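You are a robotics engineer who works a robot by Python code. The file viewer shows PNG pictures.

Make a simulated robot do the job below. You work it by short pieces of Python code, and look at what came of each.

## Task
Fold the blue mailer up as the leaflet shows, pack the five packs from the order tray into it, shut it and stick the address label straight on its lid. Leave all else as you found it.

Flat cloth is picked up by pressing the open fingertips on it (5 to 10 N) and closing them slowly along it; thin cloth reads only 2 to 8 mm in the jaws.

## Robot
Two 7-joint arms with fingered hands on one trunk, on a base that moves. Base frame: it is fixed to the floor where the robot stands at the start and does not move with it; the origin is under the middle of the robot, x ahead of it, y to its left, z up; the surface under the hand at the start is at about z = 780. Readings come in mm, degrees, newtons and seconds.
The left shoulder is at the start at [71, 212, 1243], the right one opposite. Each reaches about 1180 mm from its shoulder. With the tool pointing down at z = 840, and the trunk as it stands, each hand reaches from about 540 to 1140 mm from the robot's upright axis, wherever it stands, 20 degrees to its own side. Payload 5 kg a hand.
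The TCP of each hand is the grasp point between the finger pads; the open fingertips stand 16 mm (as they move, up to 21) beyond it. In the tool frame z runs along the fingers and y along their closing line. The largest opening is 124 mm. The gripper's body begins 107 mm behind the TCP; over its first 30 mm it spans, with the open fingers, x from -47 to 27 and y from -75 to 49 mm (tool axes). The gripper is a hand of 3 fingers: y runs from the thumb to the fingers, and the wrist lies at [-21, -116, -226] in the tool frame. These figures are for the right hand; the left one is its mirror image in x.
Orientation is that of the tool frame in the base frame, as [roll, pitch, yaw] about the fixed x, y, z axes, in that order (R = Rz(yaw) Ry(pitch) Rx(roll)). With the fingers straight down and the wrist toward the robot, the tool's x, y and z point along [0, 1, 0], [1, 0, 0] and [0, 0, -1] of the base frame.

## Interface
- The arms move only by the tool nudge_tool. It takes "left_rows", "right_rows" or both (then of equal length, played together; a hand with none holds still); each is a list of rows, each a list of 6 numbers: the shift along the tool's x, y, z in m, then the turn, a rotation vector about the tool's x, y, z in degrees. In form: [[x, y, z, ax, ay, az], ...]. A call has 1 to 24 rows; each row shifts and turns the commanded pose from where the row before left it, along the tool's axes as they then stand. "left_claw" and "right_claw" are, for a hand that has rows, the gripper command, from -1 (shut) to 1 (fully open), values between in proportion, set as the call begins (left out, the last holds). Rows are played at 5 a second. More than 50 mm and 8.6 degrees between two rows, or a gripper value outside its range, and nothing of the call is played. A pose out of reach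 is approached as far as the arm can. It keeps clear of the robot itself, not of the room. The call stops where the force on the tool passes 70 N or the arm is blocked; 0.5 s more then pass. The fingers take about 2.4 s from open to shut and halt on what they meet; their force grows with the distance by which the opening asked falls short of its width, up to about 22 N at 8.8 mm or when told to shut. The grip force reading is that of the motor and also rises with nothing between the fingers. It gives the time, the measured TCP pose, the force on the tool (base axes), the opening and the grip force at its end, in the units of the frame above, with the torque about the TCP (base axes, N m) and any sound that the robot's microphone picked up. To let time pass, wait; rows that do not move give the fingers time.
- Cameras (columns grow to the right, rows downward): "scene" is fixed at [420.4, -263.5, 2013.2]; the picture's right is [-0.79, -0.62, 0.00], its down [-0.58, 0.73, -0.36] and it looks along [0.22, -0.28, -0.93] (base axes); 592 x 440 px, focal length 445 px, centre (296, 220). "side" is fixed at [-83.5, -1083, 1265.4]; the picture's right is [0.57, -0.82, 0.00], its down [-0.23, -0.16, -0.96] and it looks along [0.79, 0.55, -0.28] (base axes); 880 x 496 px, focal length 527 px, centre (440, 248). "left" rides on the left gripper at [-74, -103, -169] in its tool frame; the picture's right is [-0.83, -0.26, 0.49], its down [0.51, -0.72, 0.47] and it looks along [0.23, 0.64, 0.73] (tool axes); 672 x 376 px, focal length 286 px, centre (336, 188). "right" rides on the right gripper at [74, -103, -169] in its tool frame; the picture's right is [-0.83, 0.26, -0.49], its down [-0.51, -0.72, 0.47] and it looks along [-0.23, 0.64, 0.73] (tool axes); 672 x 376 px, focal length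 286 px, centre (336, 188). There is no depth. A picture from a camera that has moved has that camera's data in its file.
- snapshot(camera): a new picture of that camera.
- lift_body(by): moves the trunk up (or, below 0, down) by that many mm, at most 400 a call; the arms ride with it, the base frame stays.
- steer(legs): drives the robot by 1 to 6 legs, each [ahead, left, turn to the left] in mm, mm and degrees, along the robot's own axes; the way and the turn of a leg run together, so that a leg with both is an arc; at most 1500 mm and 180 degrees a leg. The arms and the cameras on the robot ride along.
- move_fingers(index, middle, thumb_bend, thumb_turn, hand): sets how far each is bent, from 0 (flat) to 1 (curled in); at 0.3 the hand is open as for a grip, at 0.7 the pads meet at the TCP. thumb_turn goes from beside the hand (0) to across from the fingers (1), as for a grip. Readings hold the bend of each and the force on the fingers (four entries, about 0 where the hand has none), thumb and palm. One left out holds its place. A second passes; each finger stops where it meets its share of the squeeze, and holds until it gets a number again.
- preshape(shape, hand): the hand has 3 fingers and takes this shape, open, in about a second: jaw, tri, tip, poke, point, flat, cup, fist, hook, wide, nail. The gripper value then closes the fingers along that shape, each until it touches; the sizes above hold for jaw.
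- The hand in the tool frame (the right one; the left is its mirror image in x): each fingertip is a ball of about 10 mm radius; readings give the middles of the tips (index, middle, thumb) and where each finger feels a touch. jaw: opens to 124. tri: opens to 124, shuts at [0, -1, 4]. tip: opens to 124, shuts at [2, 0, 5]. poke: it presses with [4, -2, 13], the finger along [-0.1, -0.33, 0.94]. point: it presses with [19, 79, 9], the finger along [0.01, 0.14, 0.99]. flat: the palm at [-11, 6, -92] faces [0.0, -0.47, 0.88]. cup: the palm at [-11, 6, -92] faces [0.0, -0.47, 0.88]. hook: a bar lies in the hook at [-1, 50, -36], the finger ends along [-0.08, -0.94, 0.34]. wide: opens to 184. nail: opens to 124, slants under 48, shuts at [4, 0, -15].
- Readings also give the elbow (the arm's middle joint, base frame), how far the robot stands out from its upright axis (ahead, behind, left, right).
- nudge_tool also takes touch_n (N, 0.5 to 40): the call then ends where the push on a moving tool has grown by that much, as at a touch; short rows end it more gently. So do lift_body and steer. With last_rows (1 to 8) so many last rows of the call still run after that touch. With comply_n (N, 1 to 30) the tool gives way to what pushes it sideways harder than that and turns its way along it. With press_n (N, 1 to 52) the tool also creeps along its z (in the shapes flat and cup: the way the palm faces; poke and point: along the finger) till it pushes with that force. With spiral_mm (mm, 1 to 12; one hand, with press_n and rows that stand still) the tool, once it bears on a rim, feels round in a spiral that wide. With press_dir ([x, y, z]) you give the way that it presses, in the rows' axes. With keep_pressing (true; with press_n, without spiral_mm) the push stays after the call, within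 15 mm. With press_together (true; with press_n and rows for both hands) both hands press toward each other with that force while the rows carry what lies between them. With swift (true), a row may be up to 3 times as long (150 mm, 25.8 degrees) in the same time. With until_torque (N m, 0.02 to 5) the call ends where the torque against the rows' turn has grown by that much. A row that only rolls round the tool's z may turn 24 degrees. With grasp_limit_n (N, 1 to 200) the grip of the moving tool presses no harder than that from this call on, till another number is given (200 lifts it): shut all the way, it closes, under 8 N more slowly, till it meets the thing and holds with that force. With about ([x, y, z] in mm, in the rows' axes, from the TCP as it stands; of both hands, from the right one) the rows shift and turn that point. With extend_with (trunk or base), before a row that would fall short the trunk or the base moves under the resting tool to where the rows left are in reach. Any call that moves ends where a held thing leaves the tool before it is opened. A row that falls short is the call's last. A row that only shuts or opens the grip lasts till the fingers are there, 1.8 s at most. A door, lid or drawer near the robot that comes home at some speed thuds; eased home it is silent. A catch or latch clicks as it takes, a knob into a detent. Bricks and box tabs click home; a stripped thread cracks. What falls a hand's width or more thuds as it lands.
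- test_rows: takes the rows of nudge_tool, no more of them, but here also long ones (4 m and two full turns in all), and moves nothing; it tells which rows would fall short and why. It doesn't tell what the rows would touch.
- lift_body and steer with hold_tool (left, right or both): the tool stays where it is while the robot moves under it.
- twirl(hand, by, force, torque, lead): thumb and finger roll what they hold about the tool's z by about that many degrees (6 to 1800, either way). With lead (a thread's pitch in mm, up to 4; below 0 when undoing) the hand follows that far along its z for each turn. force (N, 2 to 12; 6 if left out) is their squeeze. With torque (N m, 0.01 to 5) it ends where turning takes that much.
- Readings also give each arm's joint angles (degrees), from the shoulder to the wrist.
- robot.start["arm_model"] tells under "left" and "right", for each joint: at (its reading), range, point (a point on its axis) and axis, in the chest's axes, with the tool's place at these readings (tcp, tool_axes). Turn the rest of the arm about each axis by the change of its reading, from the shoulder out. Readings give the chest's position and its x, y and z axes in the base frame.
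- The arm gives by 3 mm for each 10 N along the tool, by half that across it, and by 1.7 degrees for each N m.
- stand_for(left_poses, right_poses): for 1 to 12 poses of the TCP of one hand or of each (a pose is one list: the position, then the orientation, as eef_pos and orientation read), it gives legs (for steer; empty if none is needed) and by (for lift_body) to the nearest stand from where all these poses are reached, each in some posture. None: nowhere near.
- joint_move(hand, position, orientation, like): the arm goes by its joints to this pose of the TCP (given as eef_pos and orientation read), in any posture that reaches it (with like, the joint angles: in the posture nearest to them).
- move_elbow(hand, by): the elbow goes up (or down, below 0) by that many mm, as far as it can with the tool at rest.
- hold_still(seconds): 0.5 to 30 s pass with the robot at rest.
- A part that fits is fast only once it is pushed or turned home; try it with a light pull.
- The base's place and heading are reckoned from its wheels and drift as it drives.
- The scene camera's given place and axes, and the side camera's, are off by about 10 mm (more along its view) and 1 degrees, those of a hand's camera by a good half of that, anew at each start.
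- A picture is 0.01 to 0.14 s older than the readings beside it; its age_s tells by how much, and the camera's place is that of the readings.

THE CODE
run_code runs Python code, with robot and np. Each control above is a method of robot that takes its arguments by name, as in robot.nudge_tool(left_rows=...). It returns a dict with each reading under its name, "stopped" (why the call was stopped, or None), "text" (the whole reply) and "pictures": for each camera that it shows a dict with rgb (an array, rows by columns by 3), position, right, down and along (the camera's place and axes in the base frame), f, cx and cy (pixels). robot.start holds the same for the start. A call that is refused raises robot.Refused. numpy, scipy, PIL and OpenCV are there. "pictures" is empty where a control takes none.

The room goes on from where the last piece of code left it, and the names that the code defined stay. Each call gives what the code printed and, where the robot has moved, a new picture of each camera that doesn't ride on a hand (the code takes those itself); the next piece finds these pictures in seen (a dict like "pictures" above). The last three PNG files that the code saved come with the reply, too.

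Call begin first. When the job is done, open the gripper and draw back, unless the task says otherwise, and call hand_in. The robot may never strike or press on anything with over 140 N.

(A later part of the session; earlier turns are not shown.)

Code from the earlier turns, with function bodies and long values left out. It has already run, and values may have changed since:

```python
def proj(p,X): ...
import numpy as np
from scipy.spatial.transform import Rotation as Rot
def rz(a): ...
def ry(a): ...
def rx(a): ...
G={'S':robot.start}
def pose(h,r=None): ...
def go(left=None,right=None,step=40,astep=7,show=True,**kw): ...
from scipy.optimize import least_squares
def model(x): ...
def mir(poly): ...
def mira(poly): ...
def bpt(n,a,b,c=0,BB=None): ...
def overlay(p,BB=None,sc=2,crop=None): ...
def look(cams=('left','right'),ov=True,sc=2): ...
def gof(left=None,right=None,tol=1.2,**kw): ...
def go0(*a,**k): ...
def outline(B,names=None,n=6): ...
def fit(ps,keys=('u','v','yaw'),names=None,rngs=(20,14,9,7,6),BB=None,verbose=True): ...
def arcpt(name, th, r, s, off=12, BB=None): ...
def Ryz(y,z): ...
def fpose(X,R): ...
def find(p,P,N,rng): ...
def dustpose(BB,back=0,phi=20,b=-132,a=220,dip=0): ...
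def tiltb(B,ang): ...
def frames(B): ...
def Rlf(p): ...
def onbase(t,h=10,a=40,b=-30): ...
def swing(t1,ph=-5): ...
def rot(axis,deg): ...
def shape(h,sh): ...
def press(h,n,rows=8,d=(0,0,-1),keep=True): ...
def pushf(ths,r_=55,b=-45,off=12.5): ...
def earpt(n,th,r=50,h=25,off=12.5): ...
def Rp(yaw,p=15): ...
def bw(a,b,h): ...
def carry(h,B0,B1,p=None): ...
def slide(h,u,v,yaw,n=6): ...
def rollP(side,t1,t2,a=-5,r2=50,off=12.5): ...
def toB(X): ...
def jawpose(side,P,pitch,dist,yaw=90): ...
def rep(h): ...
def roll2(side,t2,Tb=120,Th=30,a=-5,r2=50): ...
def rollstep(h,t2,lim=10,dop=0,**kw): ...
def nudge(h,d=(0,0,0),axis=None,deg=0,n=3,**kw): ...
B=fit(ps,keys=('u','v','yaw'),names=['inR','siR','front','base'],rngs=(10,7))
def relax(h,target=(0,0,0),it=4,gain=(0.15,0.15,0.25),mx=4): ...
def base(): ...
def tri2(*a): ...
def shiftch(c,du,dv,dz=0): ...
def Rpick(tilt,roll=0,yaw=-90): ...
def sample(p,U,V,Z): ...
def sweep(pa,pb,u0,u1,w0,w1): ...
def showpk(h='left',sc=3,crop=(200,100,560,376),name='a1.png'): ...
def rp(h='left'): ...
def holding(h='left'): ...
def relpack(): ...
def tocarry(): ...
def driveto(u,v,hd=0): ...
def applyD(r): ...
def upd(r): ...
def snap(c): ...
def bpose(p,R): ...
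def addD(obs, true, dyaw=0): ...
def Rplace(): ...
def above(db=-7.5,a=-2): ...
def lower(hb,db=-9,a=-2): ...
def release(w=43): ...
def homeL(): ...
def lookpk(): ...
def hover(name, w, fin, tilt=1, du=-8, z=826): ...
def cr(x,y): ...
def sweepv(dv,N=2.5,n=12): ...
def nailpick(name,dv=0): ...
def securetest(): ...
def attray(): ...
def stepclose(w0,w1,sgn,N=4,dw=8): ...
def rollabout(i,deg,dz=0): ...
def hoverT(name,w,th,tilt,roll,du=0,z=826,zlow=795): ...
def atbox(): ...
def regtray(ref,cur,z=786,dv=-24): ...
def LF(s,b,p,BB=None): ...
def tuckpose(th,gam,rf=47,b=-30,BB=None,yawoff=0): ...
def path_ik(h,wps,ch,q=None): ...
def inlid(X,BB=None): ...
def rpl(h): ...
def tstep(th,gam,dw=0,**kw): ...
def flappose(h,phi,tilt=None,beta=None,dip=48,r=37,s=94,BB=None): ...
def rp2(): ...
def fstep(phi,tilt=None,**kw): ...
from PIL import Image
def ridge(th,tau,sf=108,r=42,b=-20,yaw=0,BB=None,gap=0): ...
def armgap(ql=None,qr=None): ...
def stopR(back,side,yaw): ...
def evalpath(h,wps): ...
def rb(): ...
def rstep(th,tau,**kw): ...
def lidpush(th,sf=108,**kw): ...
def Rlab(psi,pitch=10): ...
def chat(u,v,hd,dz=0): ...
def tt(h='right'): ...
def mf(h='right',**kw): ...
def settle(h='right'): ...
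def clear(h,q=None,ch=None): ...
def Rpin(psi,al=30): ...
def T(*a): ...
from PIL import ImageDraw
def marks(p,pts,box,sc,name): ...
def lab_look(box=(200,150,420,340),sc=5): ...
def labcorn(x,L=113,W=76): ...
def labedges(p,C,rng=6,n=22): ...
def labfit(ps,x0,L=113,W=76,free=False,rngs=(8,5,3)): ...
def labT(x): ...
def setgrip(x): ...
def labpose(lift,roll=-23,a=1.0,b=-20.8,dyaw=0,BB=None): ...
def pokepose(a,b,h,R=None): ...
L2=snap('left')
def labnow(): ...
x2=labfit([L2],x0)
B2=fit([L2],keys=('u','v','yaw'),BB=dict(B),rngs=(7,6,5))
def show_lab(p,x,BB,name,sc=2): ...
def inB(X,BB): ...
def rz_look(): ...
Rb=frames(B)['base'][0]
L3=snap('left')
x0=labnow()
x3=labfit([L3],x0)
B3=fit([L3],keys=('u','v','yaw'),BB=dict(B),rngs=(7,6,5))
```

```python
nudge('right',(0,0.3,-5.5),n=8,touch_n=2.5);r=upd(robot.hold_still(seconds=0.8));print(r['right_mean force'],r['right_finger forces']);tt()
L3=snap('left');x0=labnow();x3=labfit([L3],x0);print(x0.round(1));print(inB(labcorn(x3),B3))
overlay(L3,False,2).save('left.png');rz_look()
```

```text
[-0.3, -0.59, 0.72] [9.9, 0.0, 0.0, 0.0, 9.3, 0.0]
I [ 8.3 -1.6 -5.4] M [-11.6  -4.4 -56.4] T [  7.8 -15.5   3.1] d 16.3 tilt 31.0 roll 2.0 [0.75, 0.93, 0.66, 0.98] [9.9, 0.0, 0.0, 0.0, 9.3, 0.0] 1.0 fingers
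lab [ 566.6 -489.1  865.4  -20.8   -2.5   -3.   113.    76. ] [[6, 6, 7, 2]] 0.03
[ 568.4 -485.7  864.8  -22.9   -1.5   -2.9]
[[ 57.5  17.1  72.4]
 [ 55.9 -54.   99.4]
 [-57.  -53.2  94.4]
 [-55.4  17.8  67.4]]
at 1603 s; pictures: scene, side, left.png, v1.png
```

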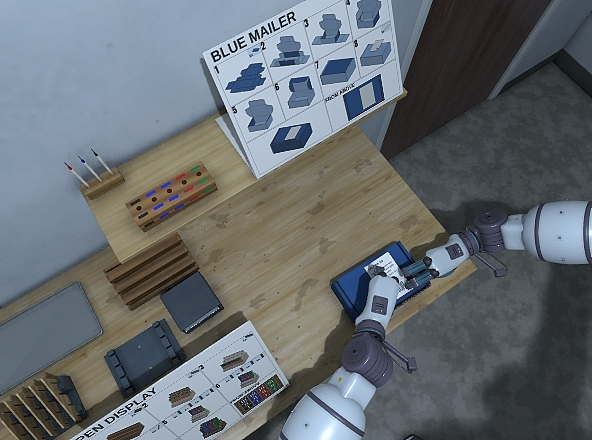

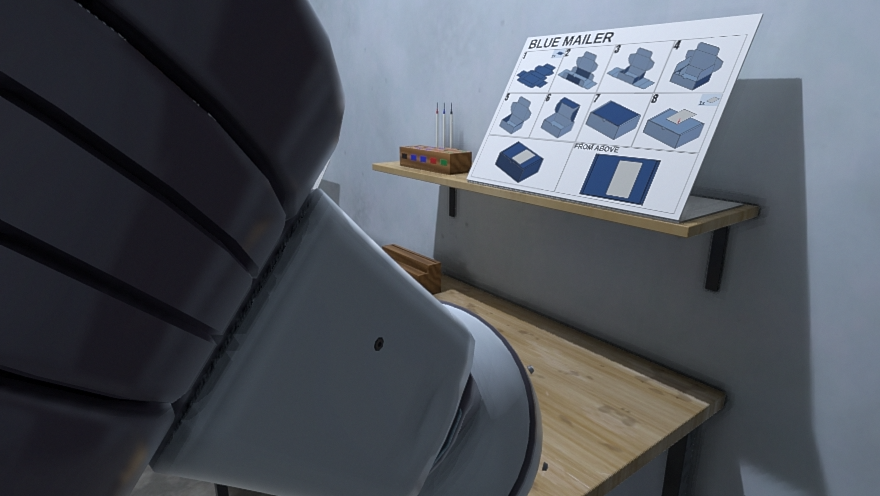

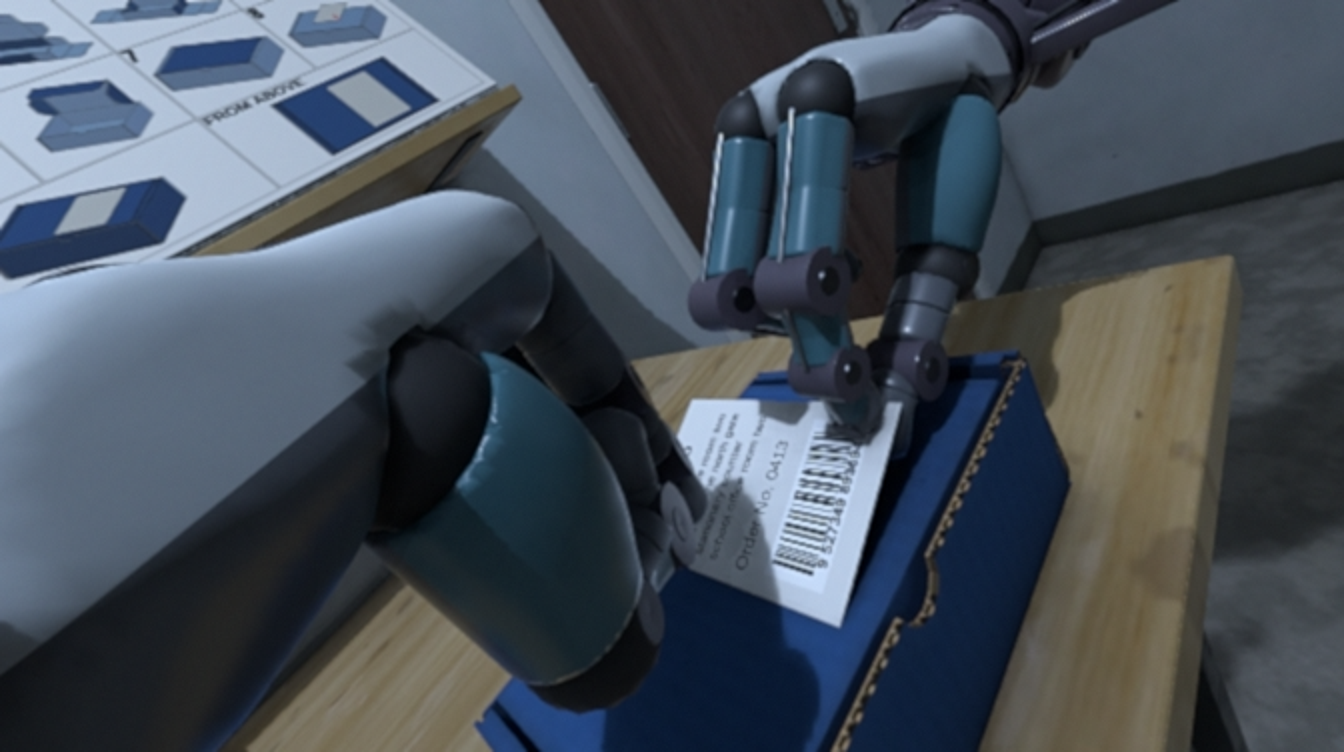

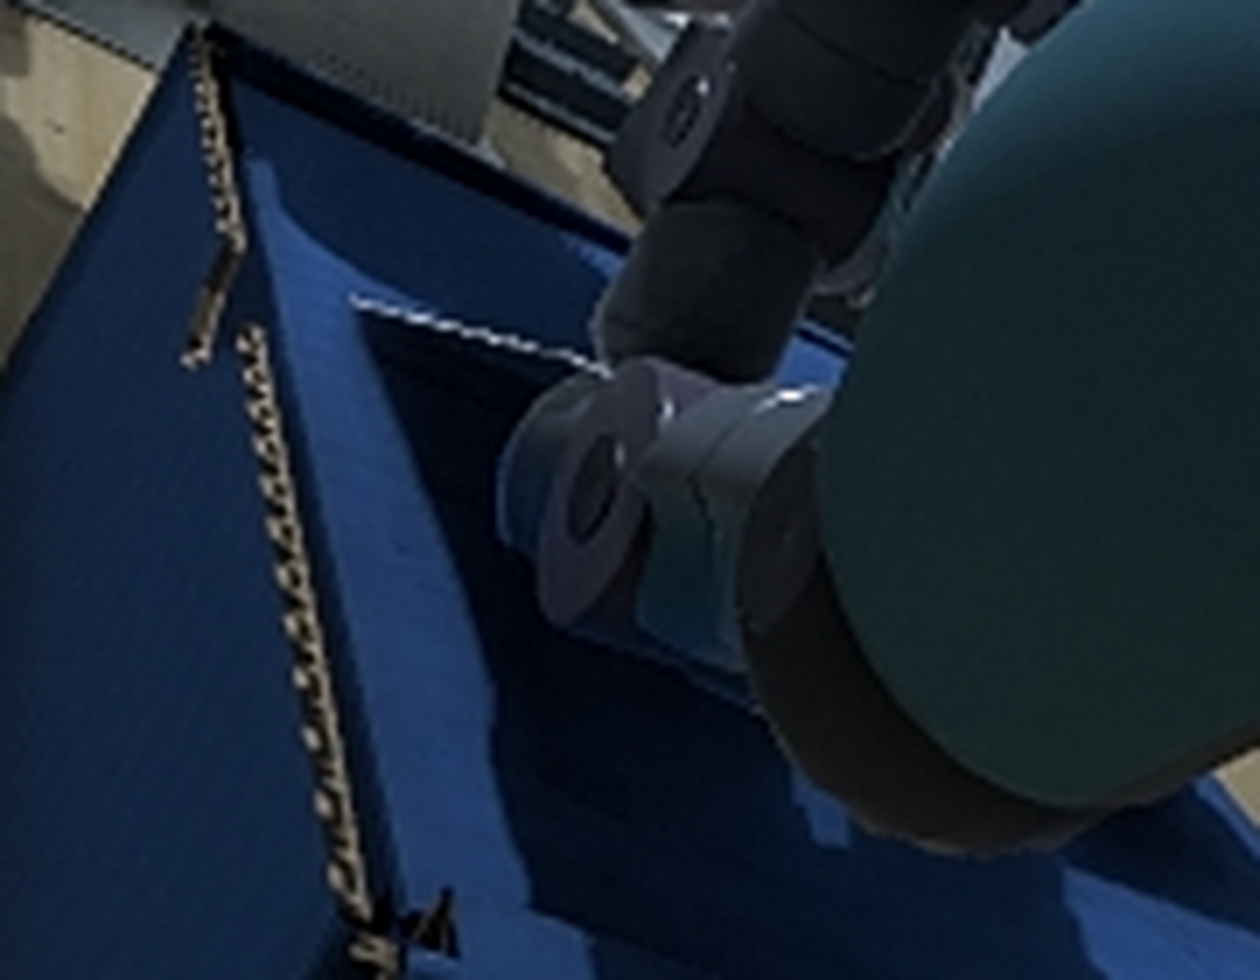

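```python
go(left=[pokepose(-12,8,84)],step=3,show=False,touch_n=2)
p,R=pose('left')
go(left=[(p+[0,0,-14],R)],step=0.8,show=False,touch_n=1.5);print(G['S']['stopped']);rb()
press('left',2.5,rows=6);rb();print(G['S'].get('left_touch'))
L3=snap('left');x3=labfit([L3],x3[:6]);print(inB(labcorn(x3),B3))
overlay(L3,False,2).save('left.png');rz_look()
```

```text
>> stopped in row 13 (left hand): the force on the tool changed by as much as was asked; the commanded pose now lies on the row's line, as far along as the tool got
STOPPED: stopped in row 13 (left hand): the force on the tool changed by as much as was asked; the commanded pose now lies on the row's line, as far along as the tool got
stopped in row 13 (left hand): the force on the tool changed by as much as was asked; the commanded pose now lies on the row's line, as far along as the tool got
   l I [-12.7   7.7  85.6] M [-23.8  43.7 135.8] T [-37.5  26.7 129.9] F [ 0.3  0.2 -0.4] ff [0.2, 0.0, 0.1] w 0.0
   r I [-45.2 -46.4 101.2] M [-31.4 -88.1 133.9] T [-45.4 -49.7  85.2] F [-1.1  0.1  0.2] ff [9.8, 0.1, 9.2] w 1.0
L p [ 558.2 -455.7  868.4] y [0.59, -0.65, 0.47] z [0.32, -0.35, -0.88] F [-1.  -0.   2.3] w 0.0 g 0.1 ff [3.3, 0.1, 0.0, 0.0, 0.0, 0.1] elb [ 257.  117. 1025.] q [53, 28, -75, 107, 9, -34, 42]
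   l I [-13.6   8.4  83. ] M [-24.9  43.6 134. ] T [-38.5  26.7 128.1] F [ 0.7 -0.4  2.7] ff [2.5, 0.0, 0.0] w 0.0
   r I [-45.3 -46.4 101.1] M [-31.5 -88.2 133.8] T [-45.5 -49.8  85.1] F [-0.3 -0.6  0.2] ff [9.4, 0.0, 9.5] w 1.0
[[-7.7, 5.9, 15.2], None, None]
lab [ 565.  -487.8  865.4  -20.9   -2.3   -3.2  113.    76. ] [[3, 6, 8, 0]] 0.02
[[ 56.   18.   72.1]
 [ 54.2 -53.   99.1]
 [-58.7 -51.7  94.7]
 [-56.9  19.3  67.6]]
at 1610 s; pictures: scene, side, left.png, v1.png
```

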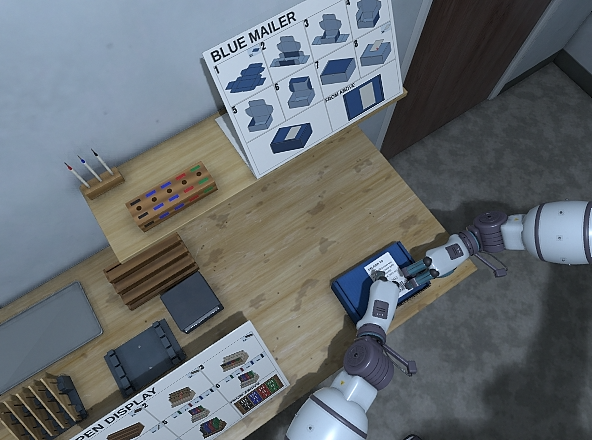

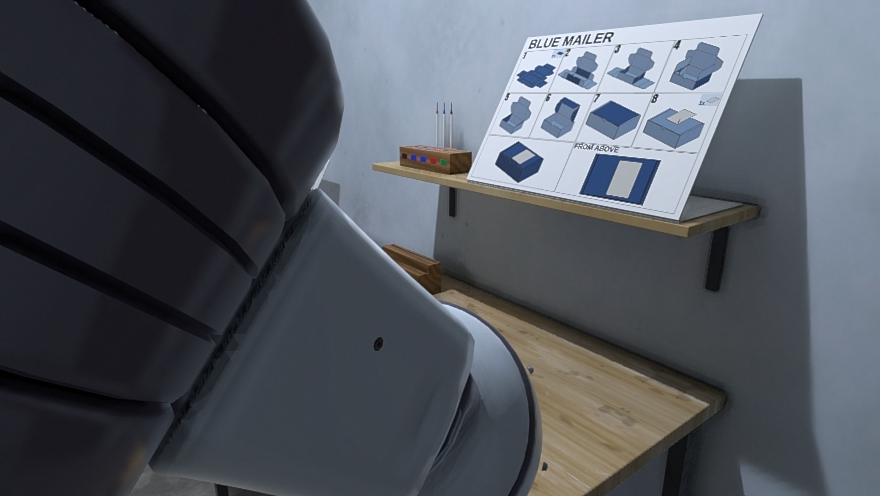

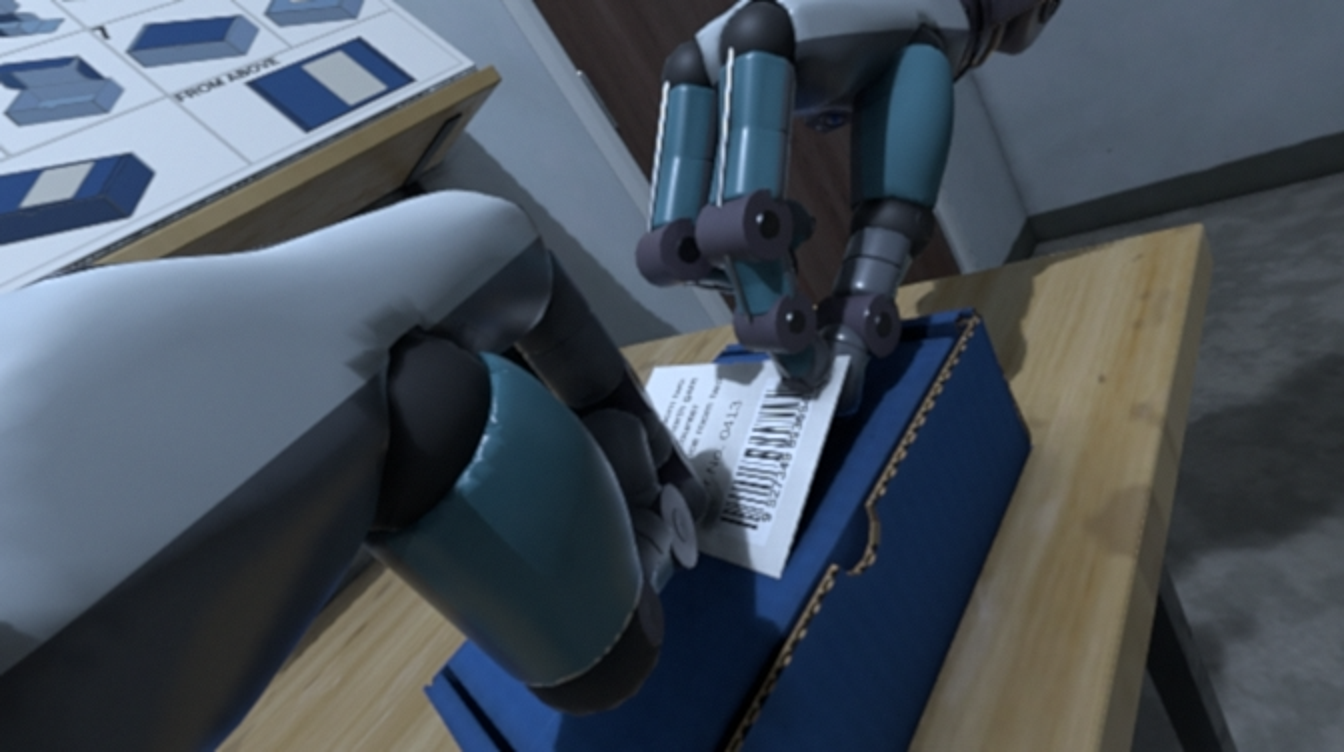

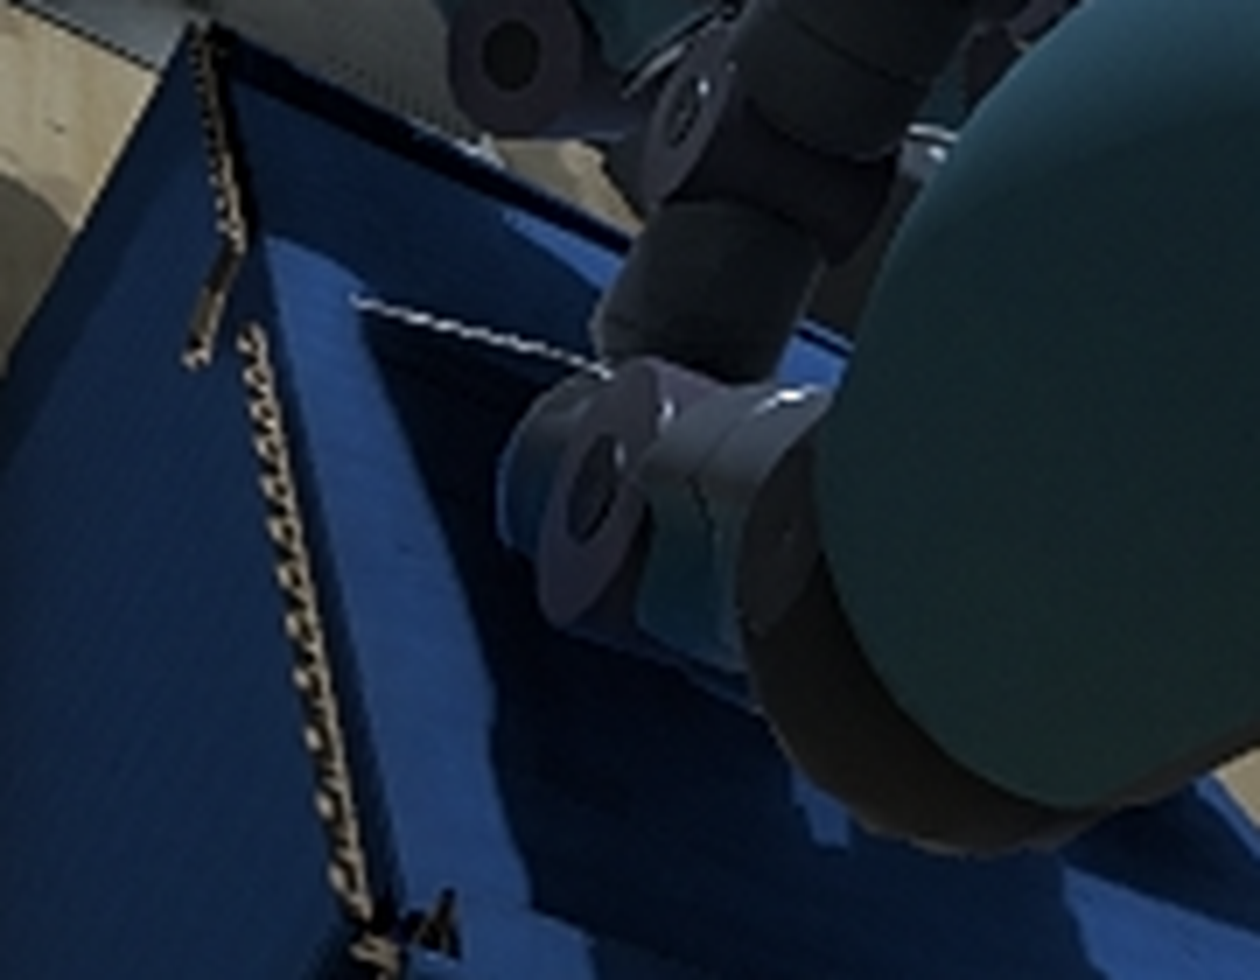

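```python
mf(index=0.6,thumb_bend=0.655);settle();rb()
def chk():
    global x3
    L=snap('left');G['left']=L;x3=labfit([L],x3[:6]);print(inB(labcorn(x3),B3).tolist())
chk()
nudge('right',Rb@[-3.5,-5.5,1],n=7);rb();chk()
overlay(G['left'],False,2).save('left.png');rz_look()
```

```text
I [ 8.5 16.8  2.1] M [-11.6  -4.4 -56.4] T [  6.6 -19.2   4. ] d 36.1 tilt 3.0 roll 3.0 [0.68, 0.93, 0.65, 0.98] [0.0, 0.1, 0.0, 0.0, 0.9, 0.0] 21.9 fingers
I [10.3 23.3  3.3] M [-11.6  -4.4 -56.4] T [  8.3 -20.    3.6] d 43.3 tilt 0.0 roll 3.0 [0.63, 0.93, 0.65, 0.97] [0.0, 0.1, 0.0, 0.0, 0.6, 0.0] 28.5 fingers
   l I [-13.6   8.4  82.1] M [-23.4  43.6 132.7] T [-37.8  26.7 127.3] F [0.1 0.7 2.2] ff [2.1, 0.0, 0.1] w 0.0
   r I [-43.6 -22.8 112.9] M [-31.5 -87.9 133.4] T [-48.1 -52.3  80.2] F [ 0.8 -1.2 -0.2] ff [0.0, 0.1, 0.5] w 28.6
lab [ 564.3 -487.1  865.   -19.3   -1.9   -4.   113.    76. ] [[3, 7, 11, 0]] 0.03
[[55.6, 18.3, 72.3], [53.1, -53.4, 97.4], [-59.8, -50.7, 93.7], [-57.3, 21.0, 68.6]]
   l I [-12.6   8.3  81.6] M [-23.6  42.9 132.4] T [-36.3  26.  127.3] F [0.2 0.4 1.5] ff [1.2, 0.0, 0.0] w 0.0
   r I [-45.4 -28.7 113.8] M [-34.9 -93.6 134.2] T [-49.5 -57.   81.3] F [ 0.7 -0.8  0.7] ff [0.1, 0.0, 0.3] w 29.5
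lab [ 567.4 -491.3  863.5  -17.9   -2.5   -3.1  113.    76. ] [[4, 9, 22, 2]] 0.04
[[58.5, 15.5, 72.3], [56.8, -56.8, 95.6], [-56.1, -55.8, 90.7], [-54.4, 16.5, 67.3]]
at 1616 s; pictures: scene, side, left.png, v1.png
```

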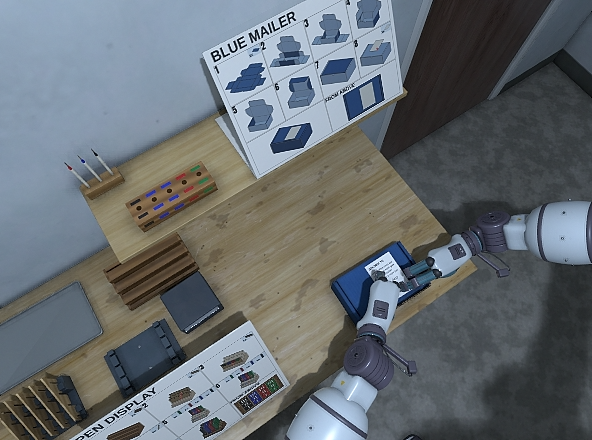

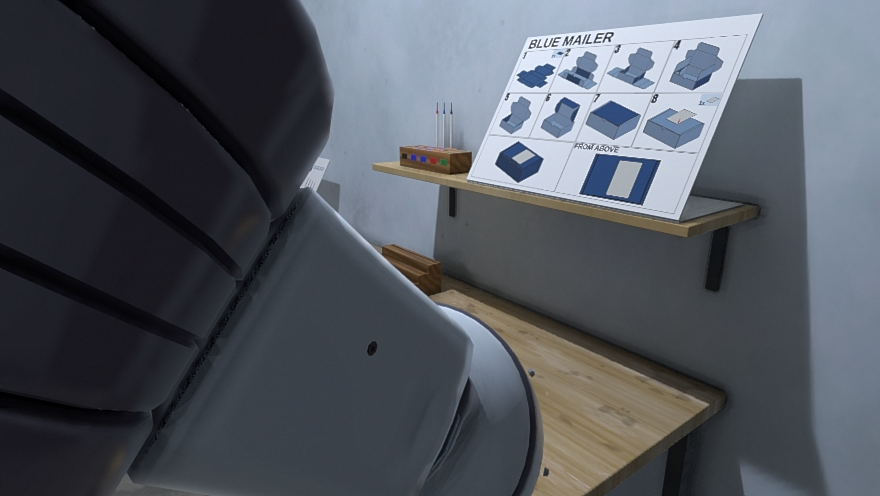

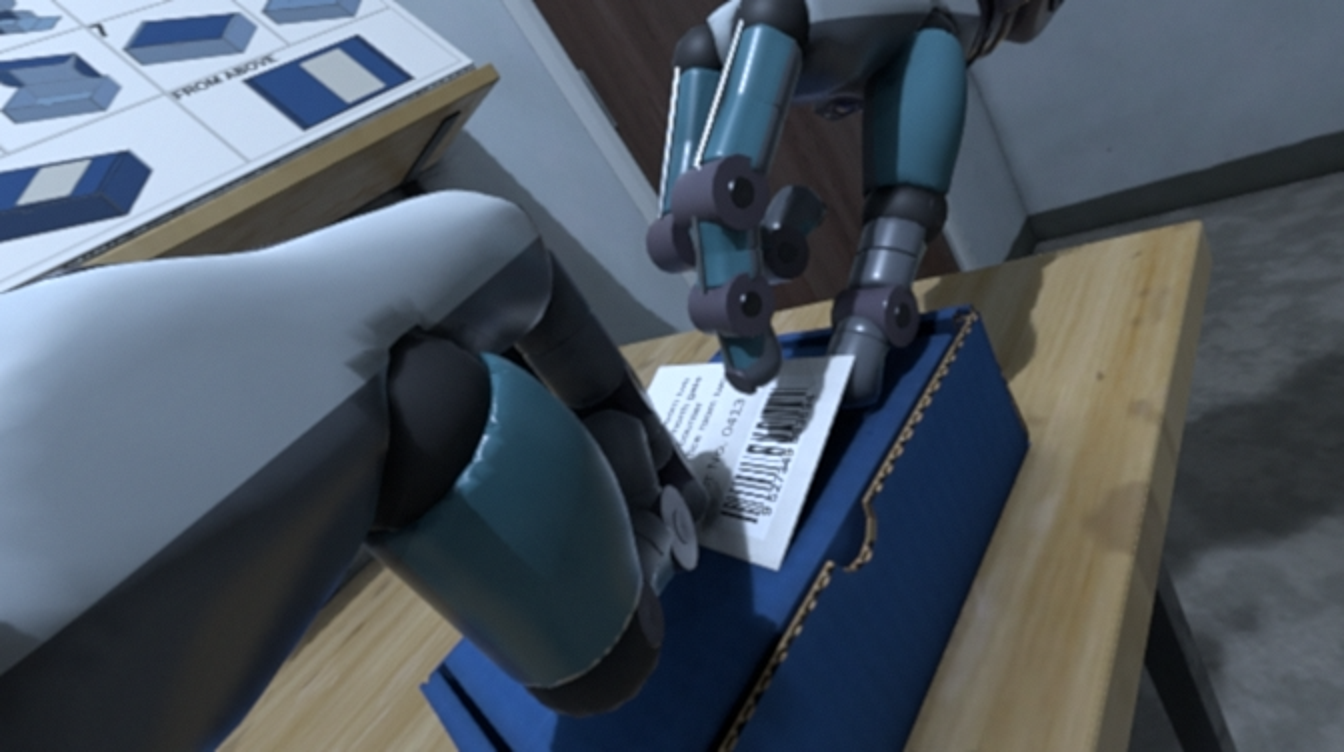

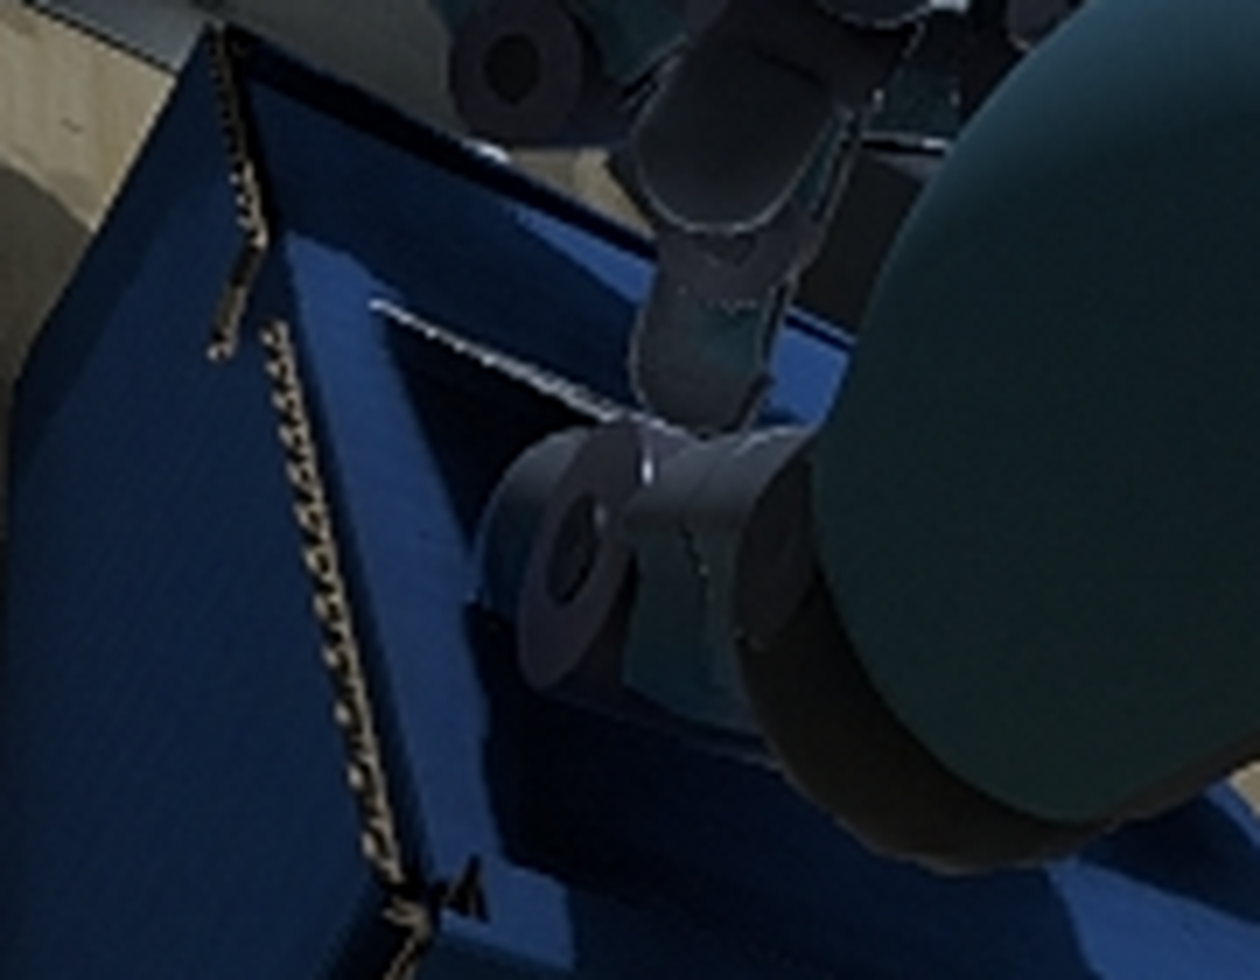

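```python
press('left',3.5,rows=4)
nudge('right',Rb@[-3.5,-5.5,1.5],n=7);rb();chk()
press('left',3.5,rows=3)
nudge('right',Rb@[-3,-5,1],n=7);rb();chk()
overlay(G['left'],False,2).save('left.png');rz_look()
```

```text
L p [ 559.7 -456.1  867.3] y [0.59, -0.65, 0.47] z [0.32, -0.35, -0.88] F [0.4 0.8 2. ] w 0.0 g 0.2 ff [2.1, 0.0, 0.0, 0.1, 0.0, 0.1] elb [ 256.  118. 1024.] q [53, 28, -75, 107, 9, -34, 42]
   l I [-12.9   7.9  83.6] M [-23.8  42.7 134.1] T [-36.6  25.8 129. ] F [-1.5  1.6  6. ] ff [5.5, 0.0, 0.0] w 0.0
   r I [-48.6 -34.9 116.5] M [-38.2 -99.7 137. ] T [-51.3 -61.   85.8] F [-0.4 -1.2 -1.2] ff [0.0, 0.0, 1.3] w 26.0
lab [ 569.5 -493.6  864.   -22.    -3.4   -3.8  113.    76. ] [[4, 10, 19, 2]] 0.04
[[61.3, 11.6, 71.1], [58.2, -58.8, 99.6], [-54.6, -56.4, 92.9], [-51.4, 13.9, 64.5]]
L p [ 558.9 -456.3  868.9] y [0.59, -0.65, 0.47] z [0.32, -0.35, -0.88] F [0.4 1.6 5.1] w 0.0 g 0.0 ff [4.6, 0.1, 0.0, 0.1, 0.1, 0.0] elb [ 258.  118. 1021.] q [53, 28, -75, 107, 9, -34, 41]
   l I [-21.2  12.7  79.8] M [-24.   42.1 131.2] T [-36.8  25.2 126.2] F [0.4 0.6 2.7] ff [2.8, 0.0, 0.0] w 0.0
   r I [-51.9 -39.8 119.4] M [ -41.5 -104.7  139.8] T [-56.2 -69.2  87.2] F [ 0.2 -1.2 -0.1] ff [0.0, 0.0, 1.0] w 29.6
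lab [ 557.8 -485.   865.6  -15.3   -0.6   -6.5  113.    76. ] [[5, 15, 13, 0]] 0.04
[[50.3, 18.3, 74.2], [45.0, -54.8, 94.3], [-67.7, -47.1, 93.0], [-62.4, 26.1, 73.0]]
at 1624 s; pictures: scene, side, left.png, v1.png
```

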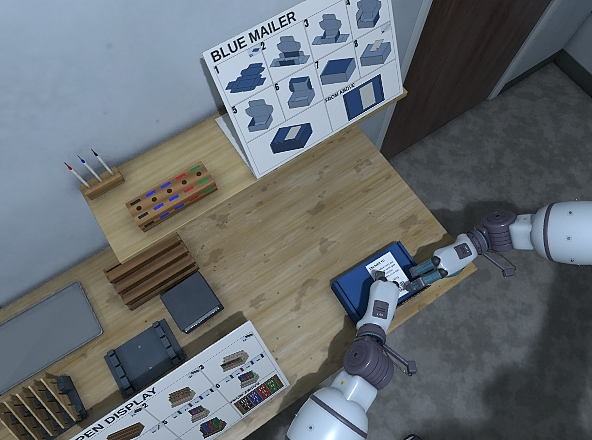

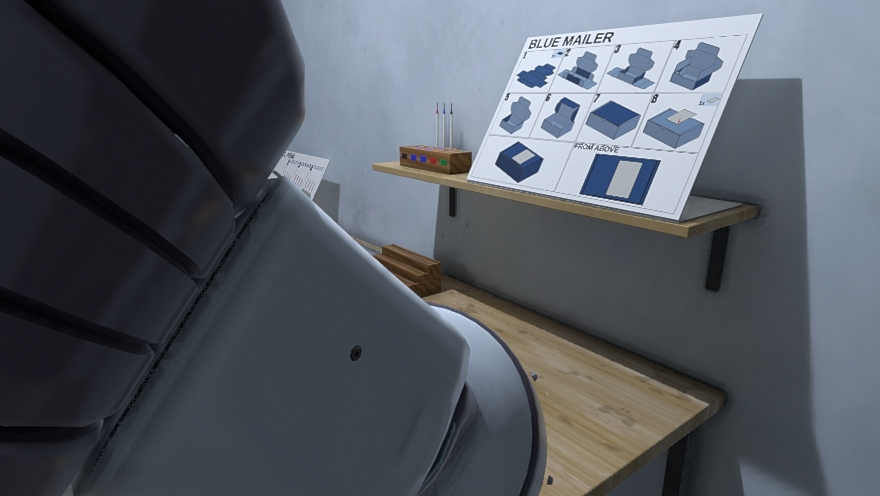

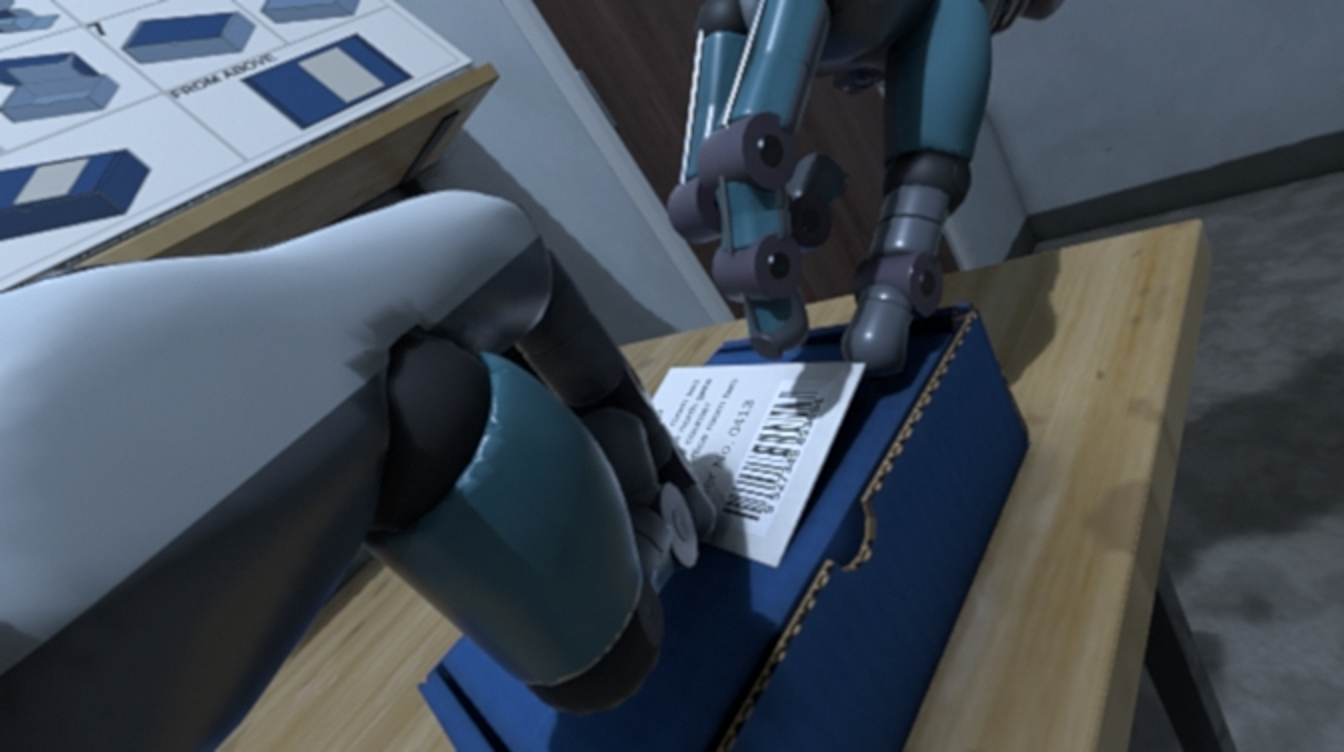

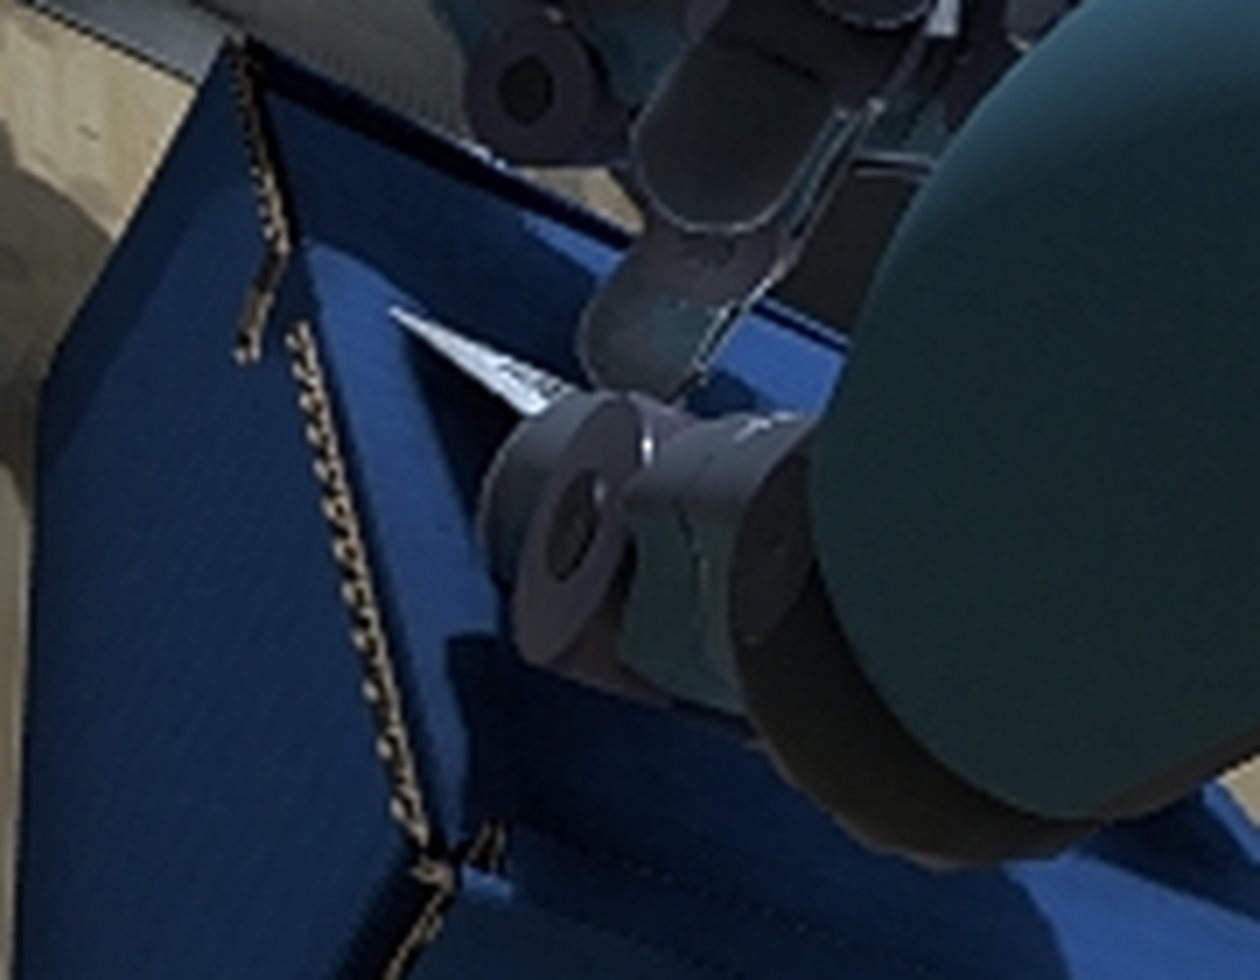

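```python
def labhinge(ps,BB,y0=(1,17,0,-18),h0=70.2,pit=-1.8):
    Rb_,t=frames(BB)['base']
    def tox(y):
        Rl=Rb_@ry(pit)@rz(y[2]);Rr=Rl@rx(y[3]);E=t+Rb_@(np.array([0,0,h0])+ry(pit)@[y[0],y[1],0]);return np.r_[E-Rr@[0,38,0],Rot.from_matrix(Rr).as_euler('xyz',degrees=True)]
    y=np.array(y0,float)
    for rng in(7,4,3):
        obs=[labedges(p,labcorn(tox(y)),rng,40) for p in ps]
        def res(y):
            r=[];C=labcorn(tox(y))
            for p,o in zip(ps,obs):
                uv=proj(p,C)
                for i,m in o:
                    a,b=uv[i],uv[(i+1)%4];tt_=(b-a)/np.linalg.norm(b-a);r.append((m-a)[0]*tt_[1]-(m-a)[1]*tt_[0])
            return np.array(r)
        s=least_squares(res,y,loss='soft_l1',f_scale=.4);y=s.x
    print('hinge fit a,b_left,yaw,roll',y.round(1),[np.bincount([i for i,_ in o],minlength=4).tolist() for o in obs],np.median(np.abs(s.fun)).round(2));return tox(y)
L=G['left'];B4=fit([L],keys=('u','v','yaw'),BB=dict(B3),rngs=(6,5))
xx=labhinge([L],B4);show_lab(L,xx,False,'fit.png')
p=snap('scene');Image.fromarray(p['rgb'][230:340,320:450]).resize((1170,990),Image.LANCZOS).save('s.png')
```

```text
fit {'u': 566.4, 'v': -470.0, 'yaw': -2.7} [57] 0.27
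hinge fit a,b_left,yaw,roll [ -0.1  15.8  -2.6 -15. ] [[10, 27, 22, 0]] 0.16
at 1624 s; pictures: fit.png, s.png
```

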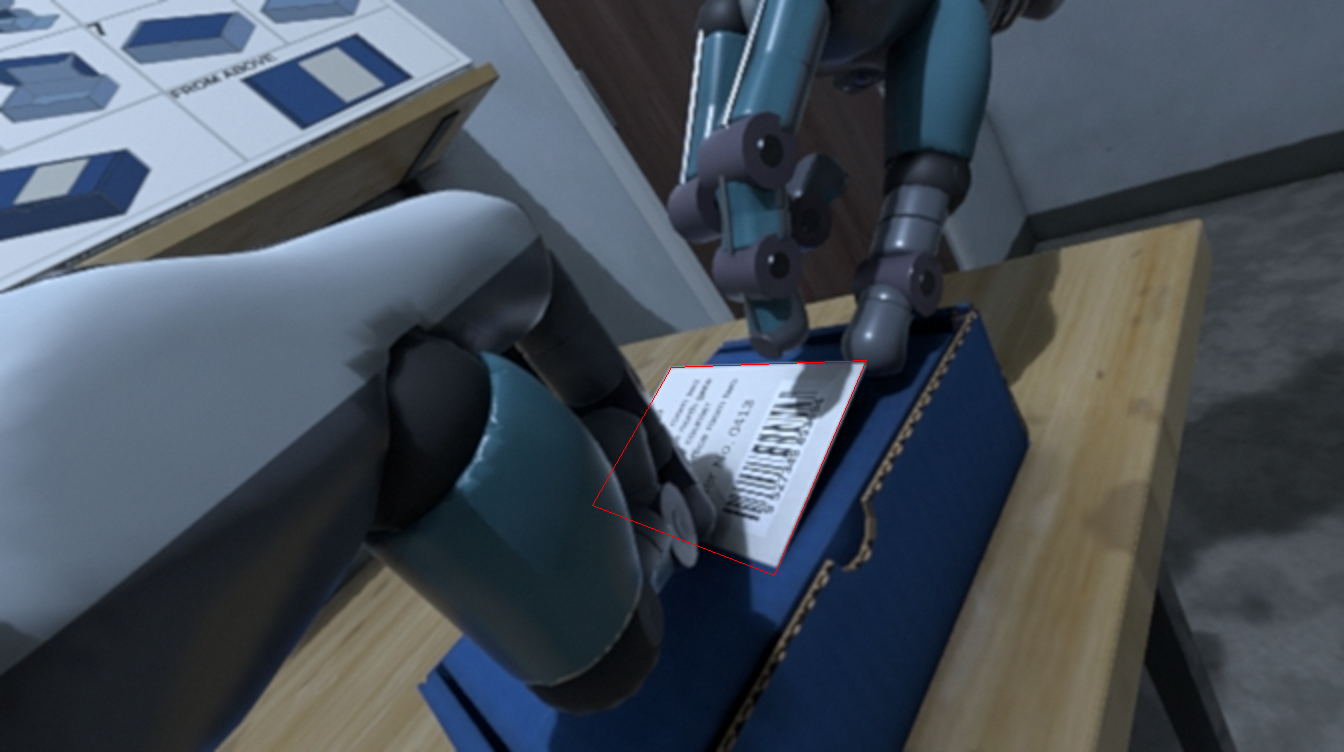

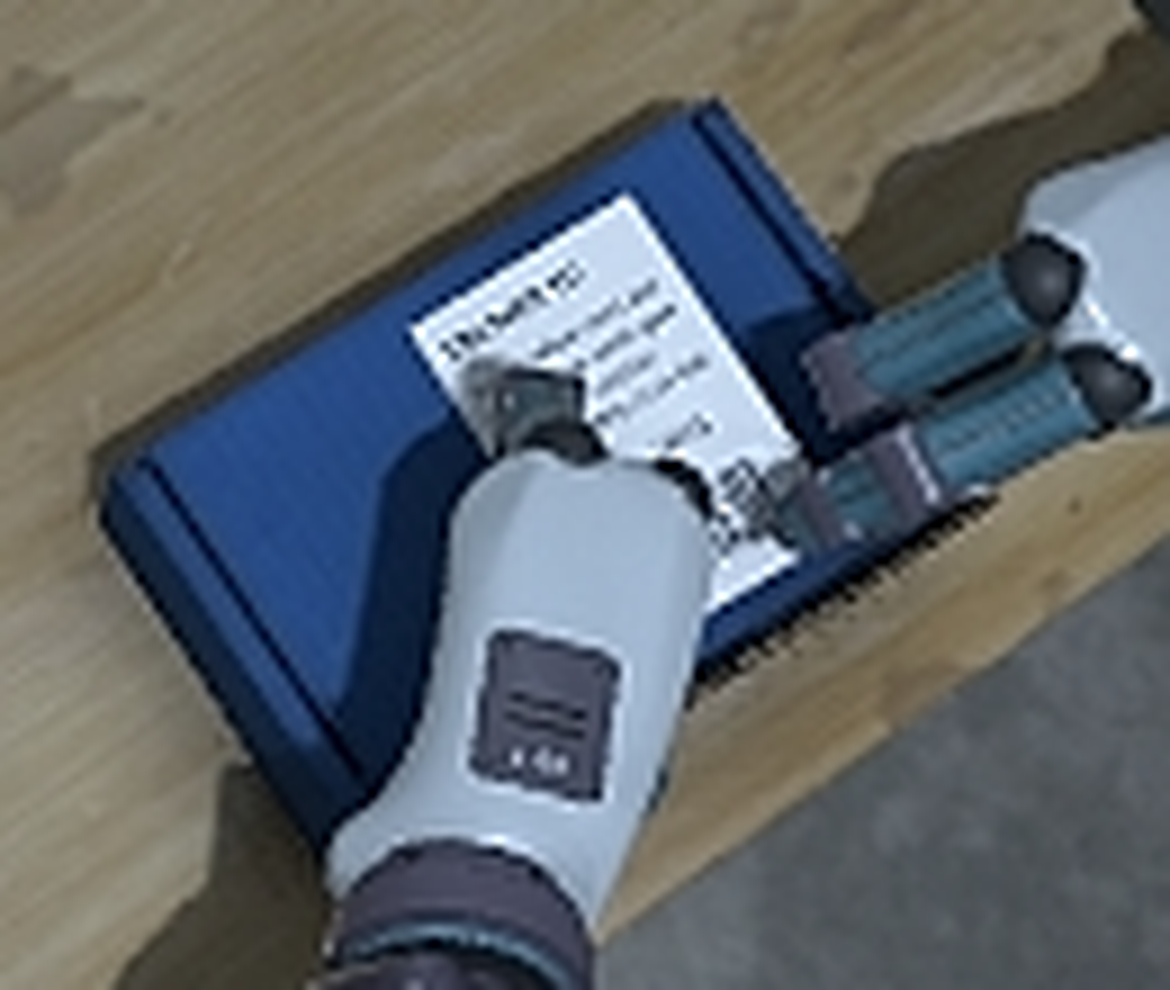

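```python
nudge('right',Rb@[1,-5,0],n=7);rb()
nudge('right',Rb@[0,-8,1],n=7);rb()
upd(robot.hold_still(seconds=1))
L=snap('left');G['left']=L;overlay(L,False,2).save('left.png');rz_look()
p=snap('scene');Image.fromarray(p['rgb'][230:340,320:450]).resize((1170,990),Image.LANCZOS).save('s.png')
```

```text
l I [-14.4   9.4  76.6] M [-25.4  44.3 127.2] T [-38.2  27.4 122.2] F [0.4 0.1 3.2] ff [4.0, 0.0, 0.1] w 0.0
   r I [-51.3 -42.6 116.4] M [ -41.7 -110.   137.5] T [-55.2 -73.3  85.7] F [-0.6 -0.  -0.5] ff [0.1, 0.0, 0.1] w 29.3
   l I [-14.4   9.3  76.7] M [-25.4  44.3 127.3] T [-38.3  27.4 122.2] F [0.3 0.3 4.7] ff [3.8, 0.0, 0.0] w 0.0
   r I [-49.4 -49.8 117.8] M [ -39.7 -117.2  138.9] T [-53.2 -80.5  87.1] F [-1.5 -0.8  0.6] ff [0.1, 0.0, 0.0] w 29.3
at 1630 s; pictures: scene, side, left.png, v1.png, s.png
```

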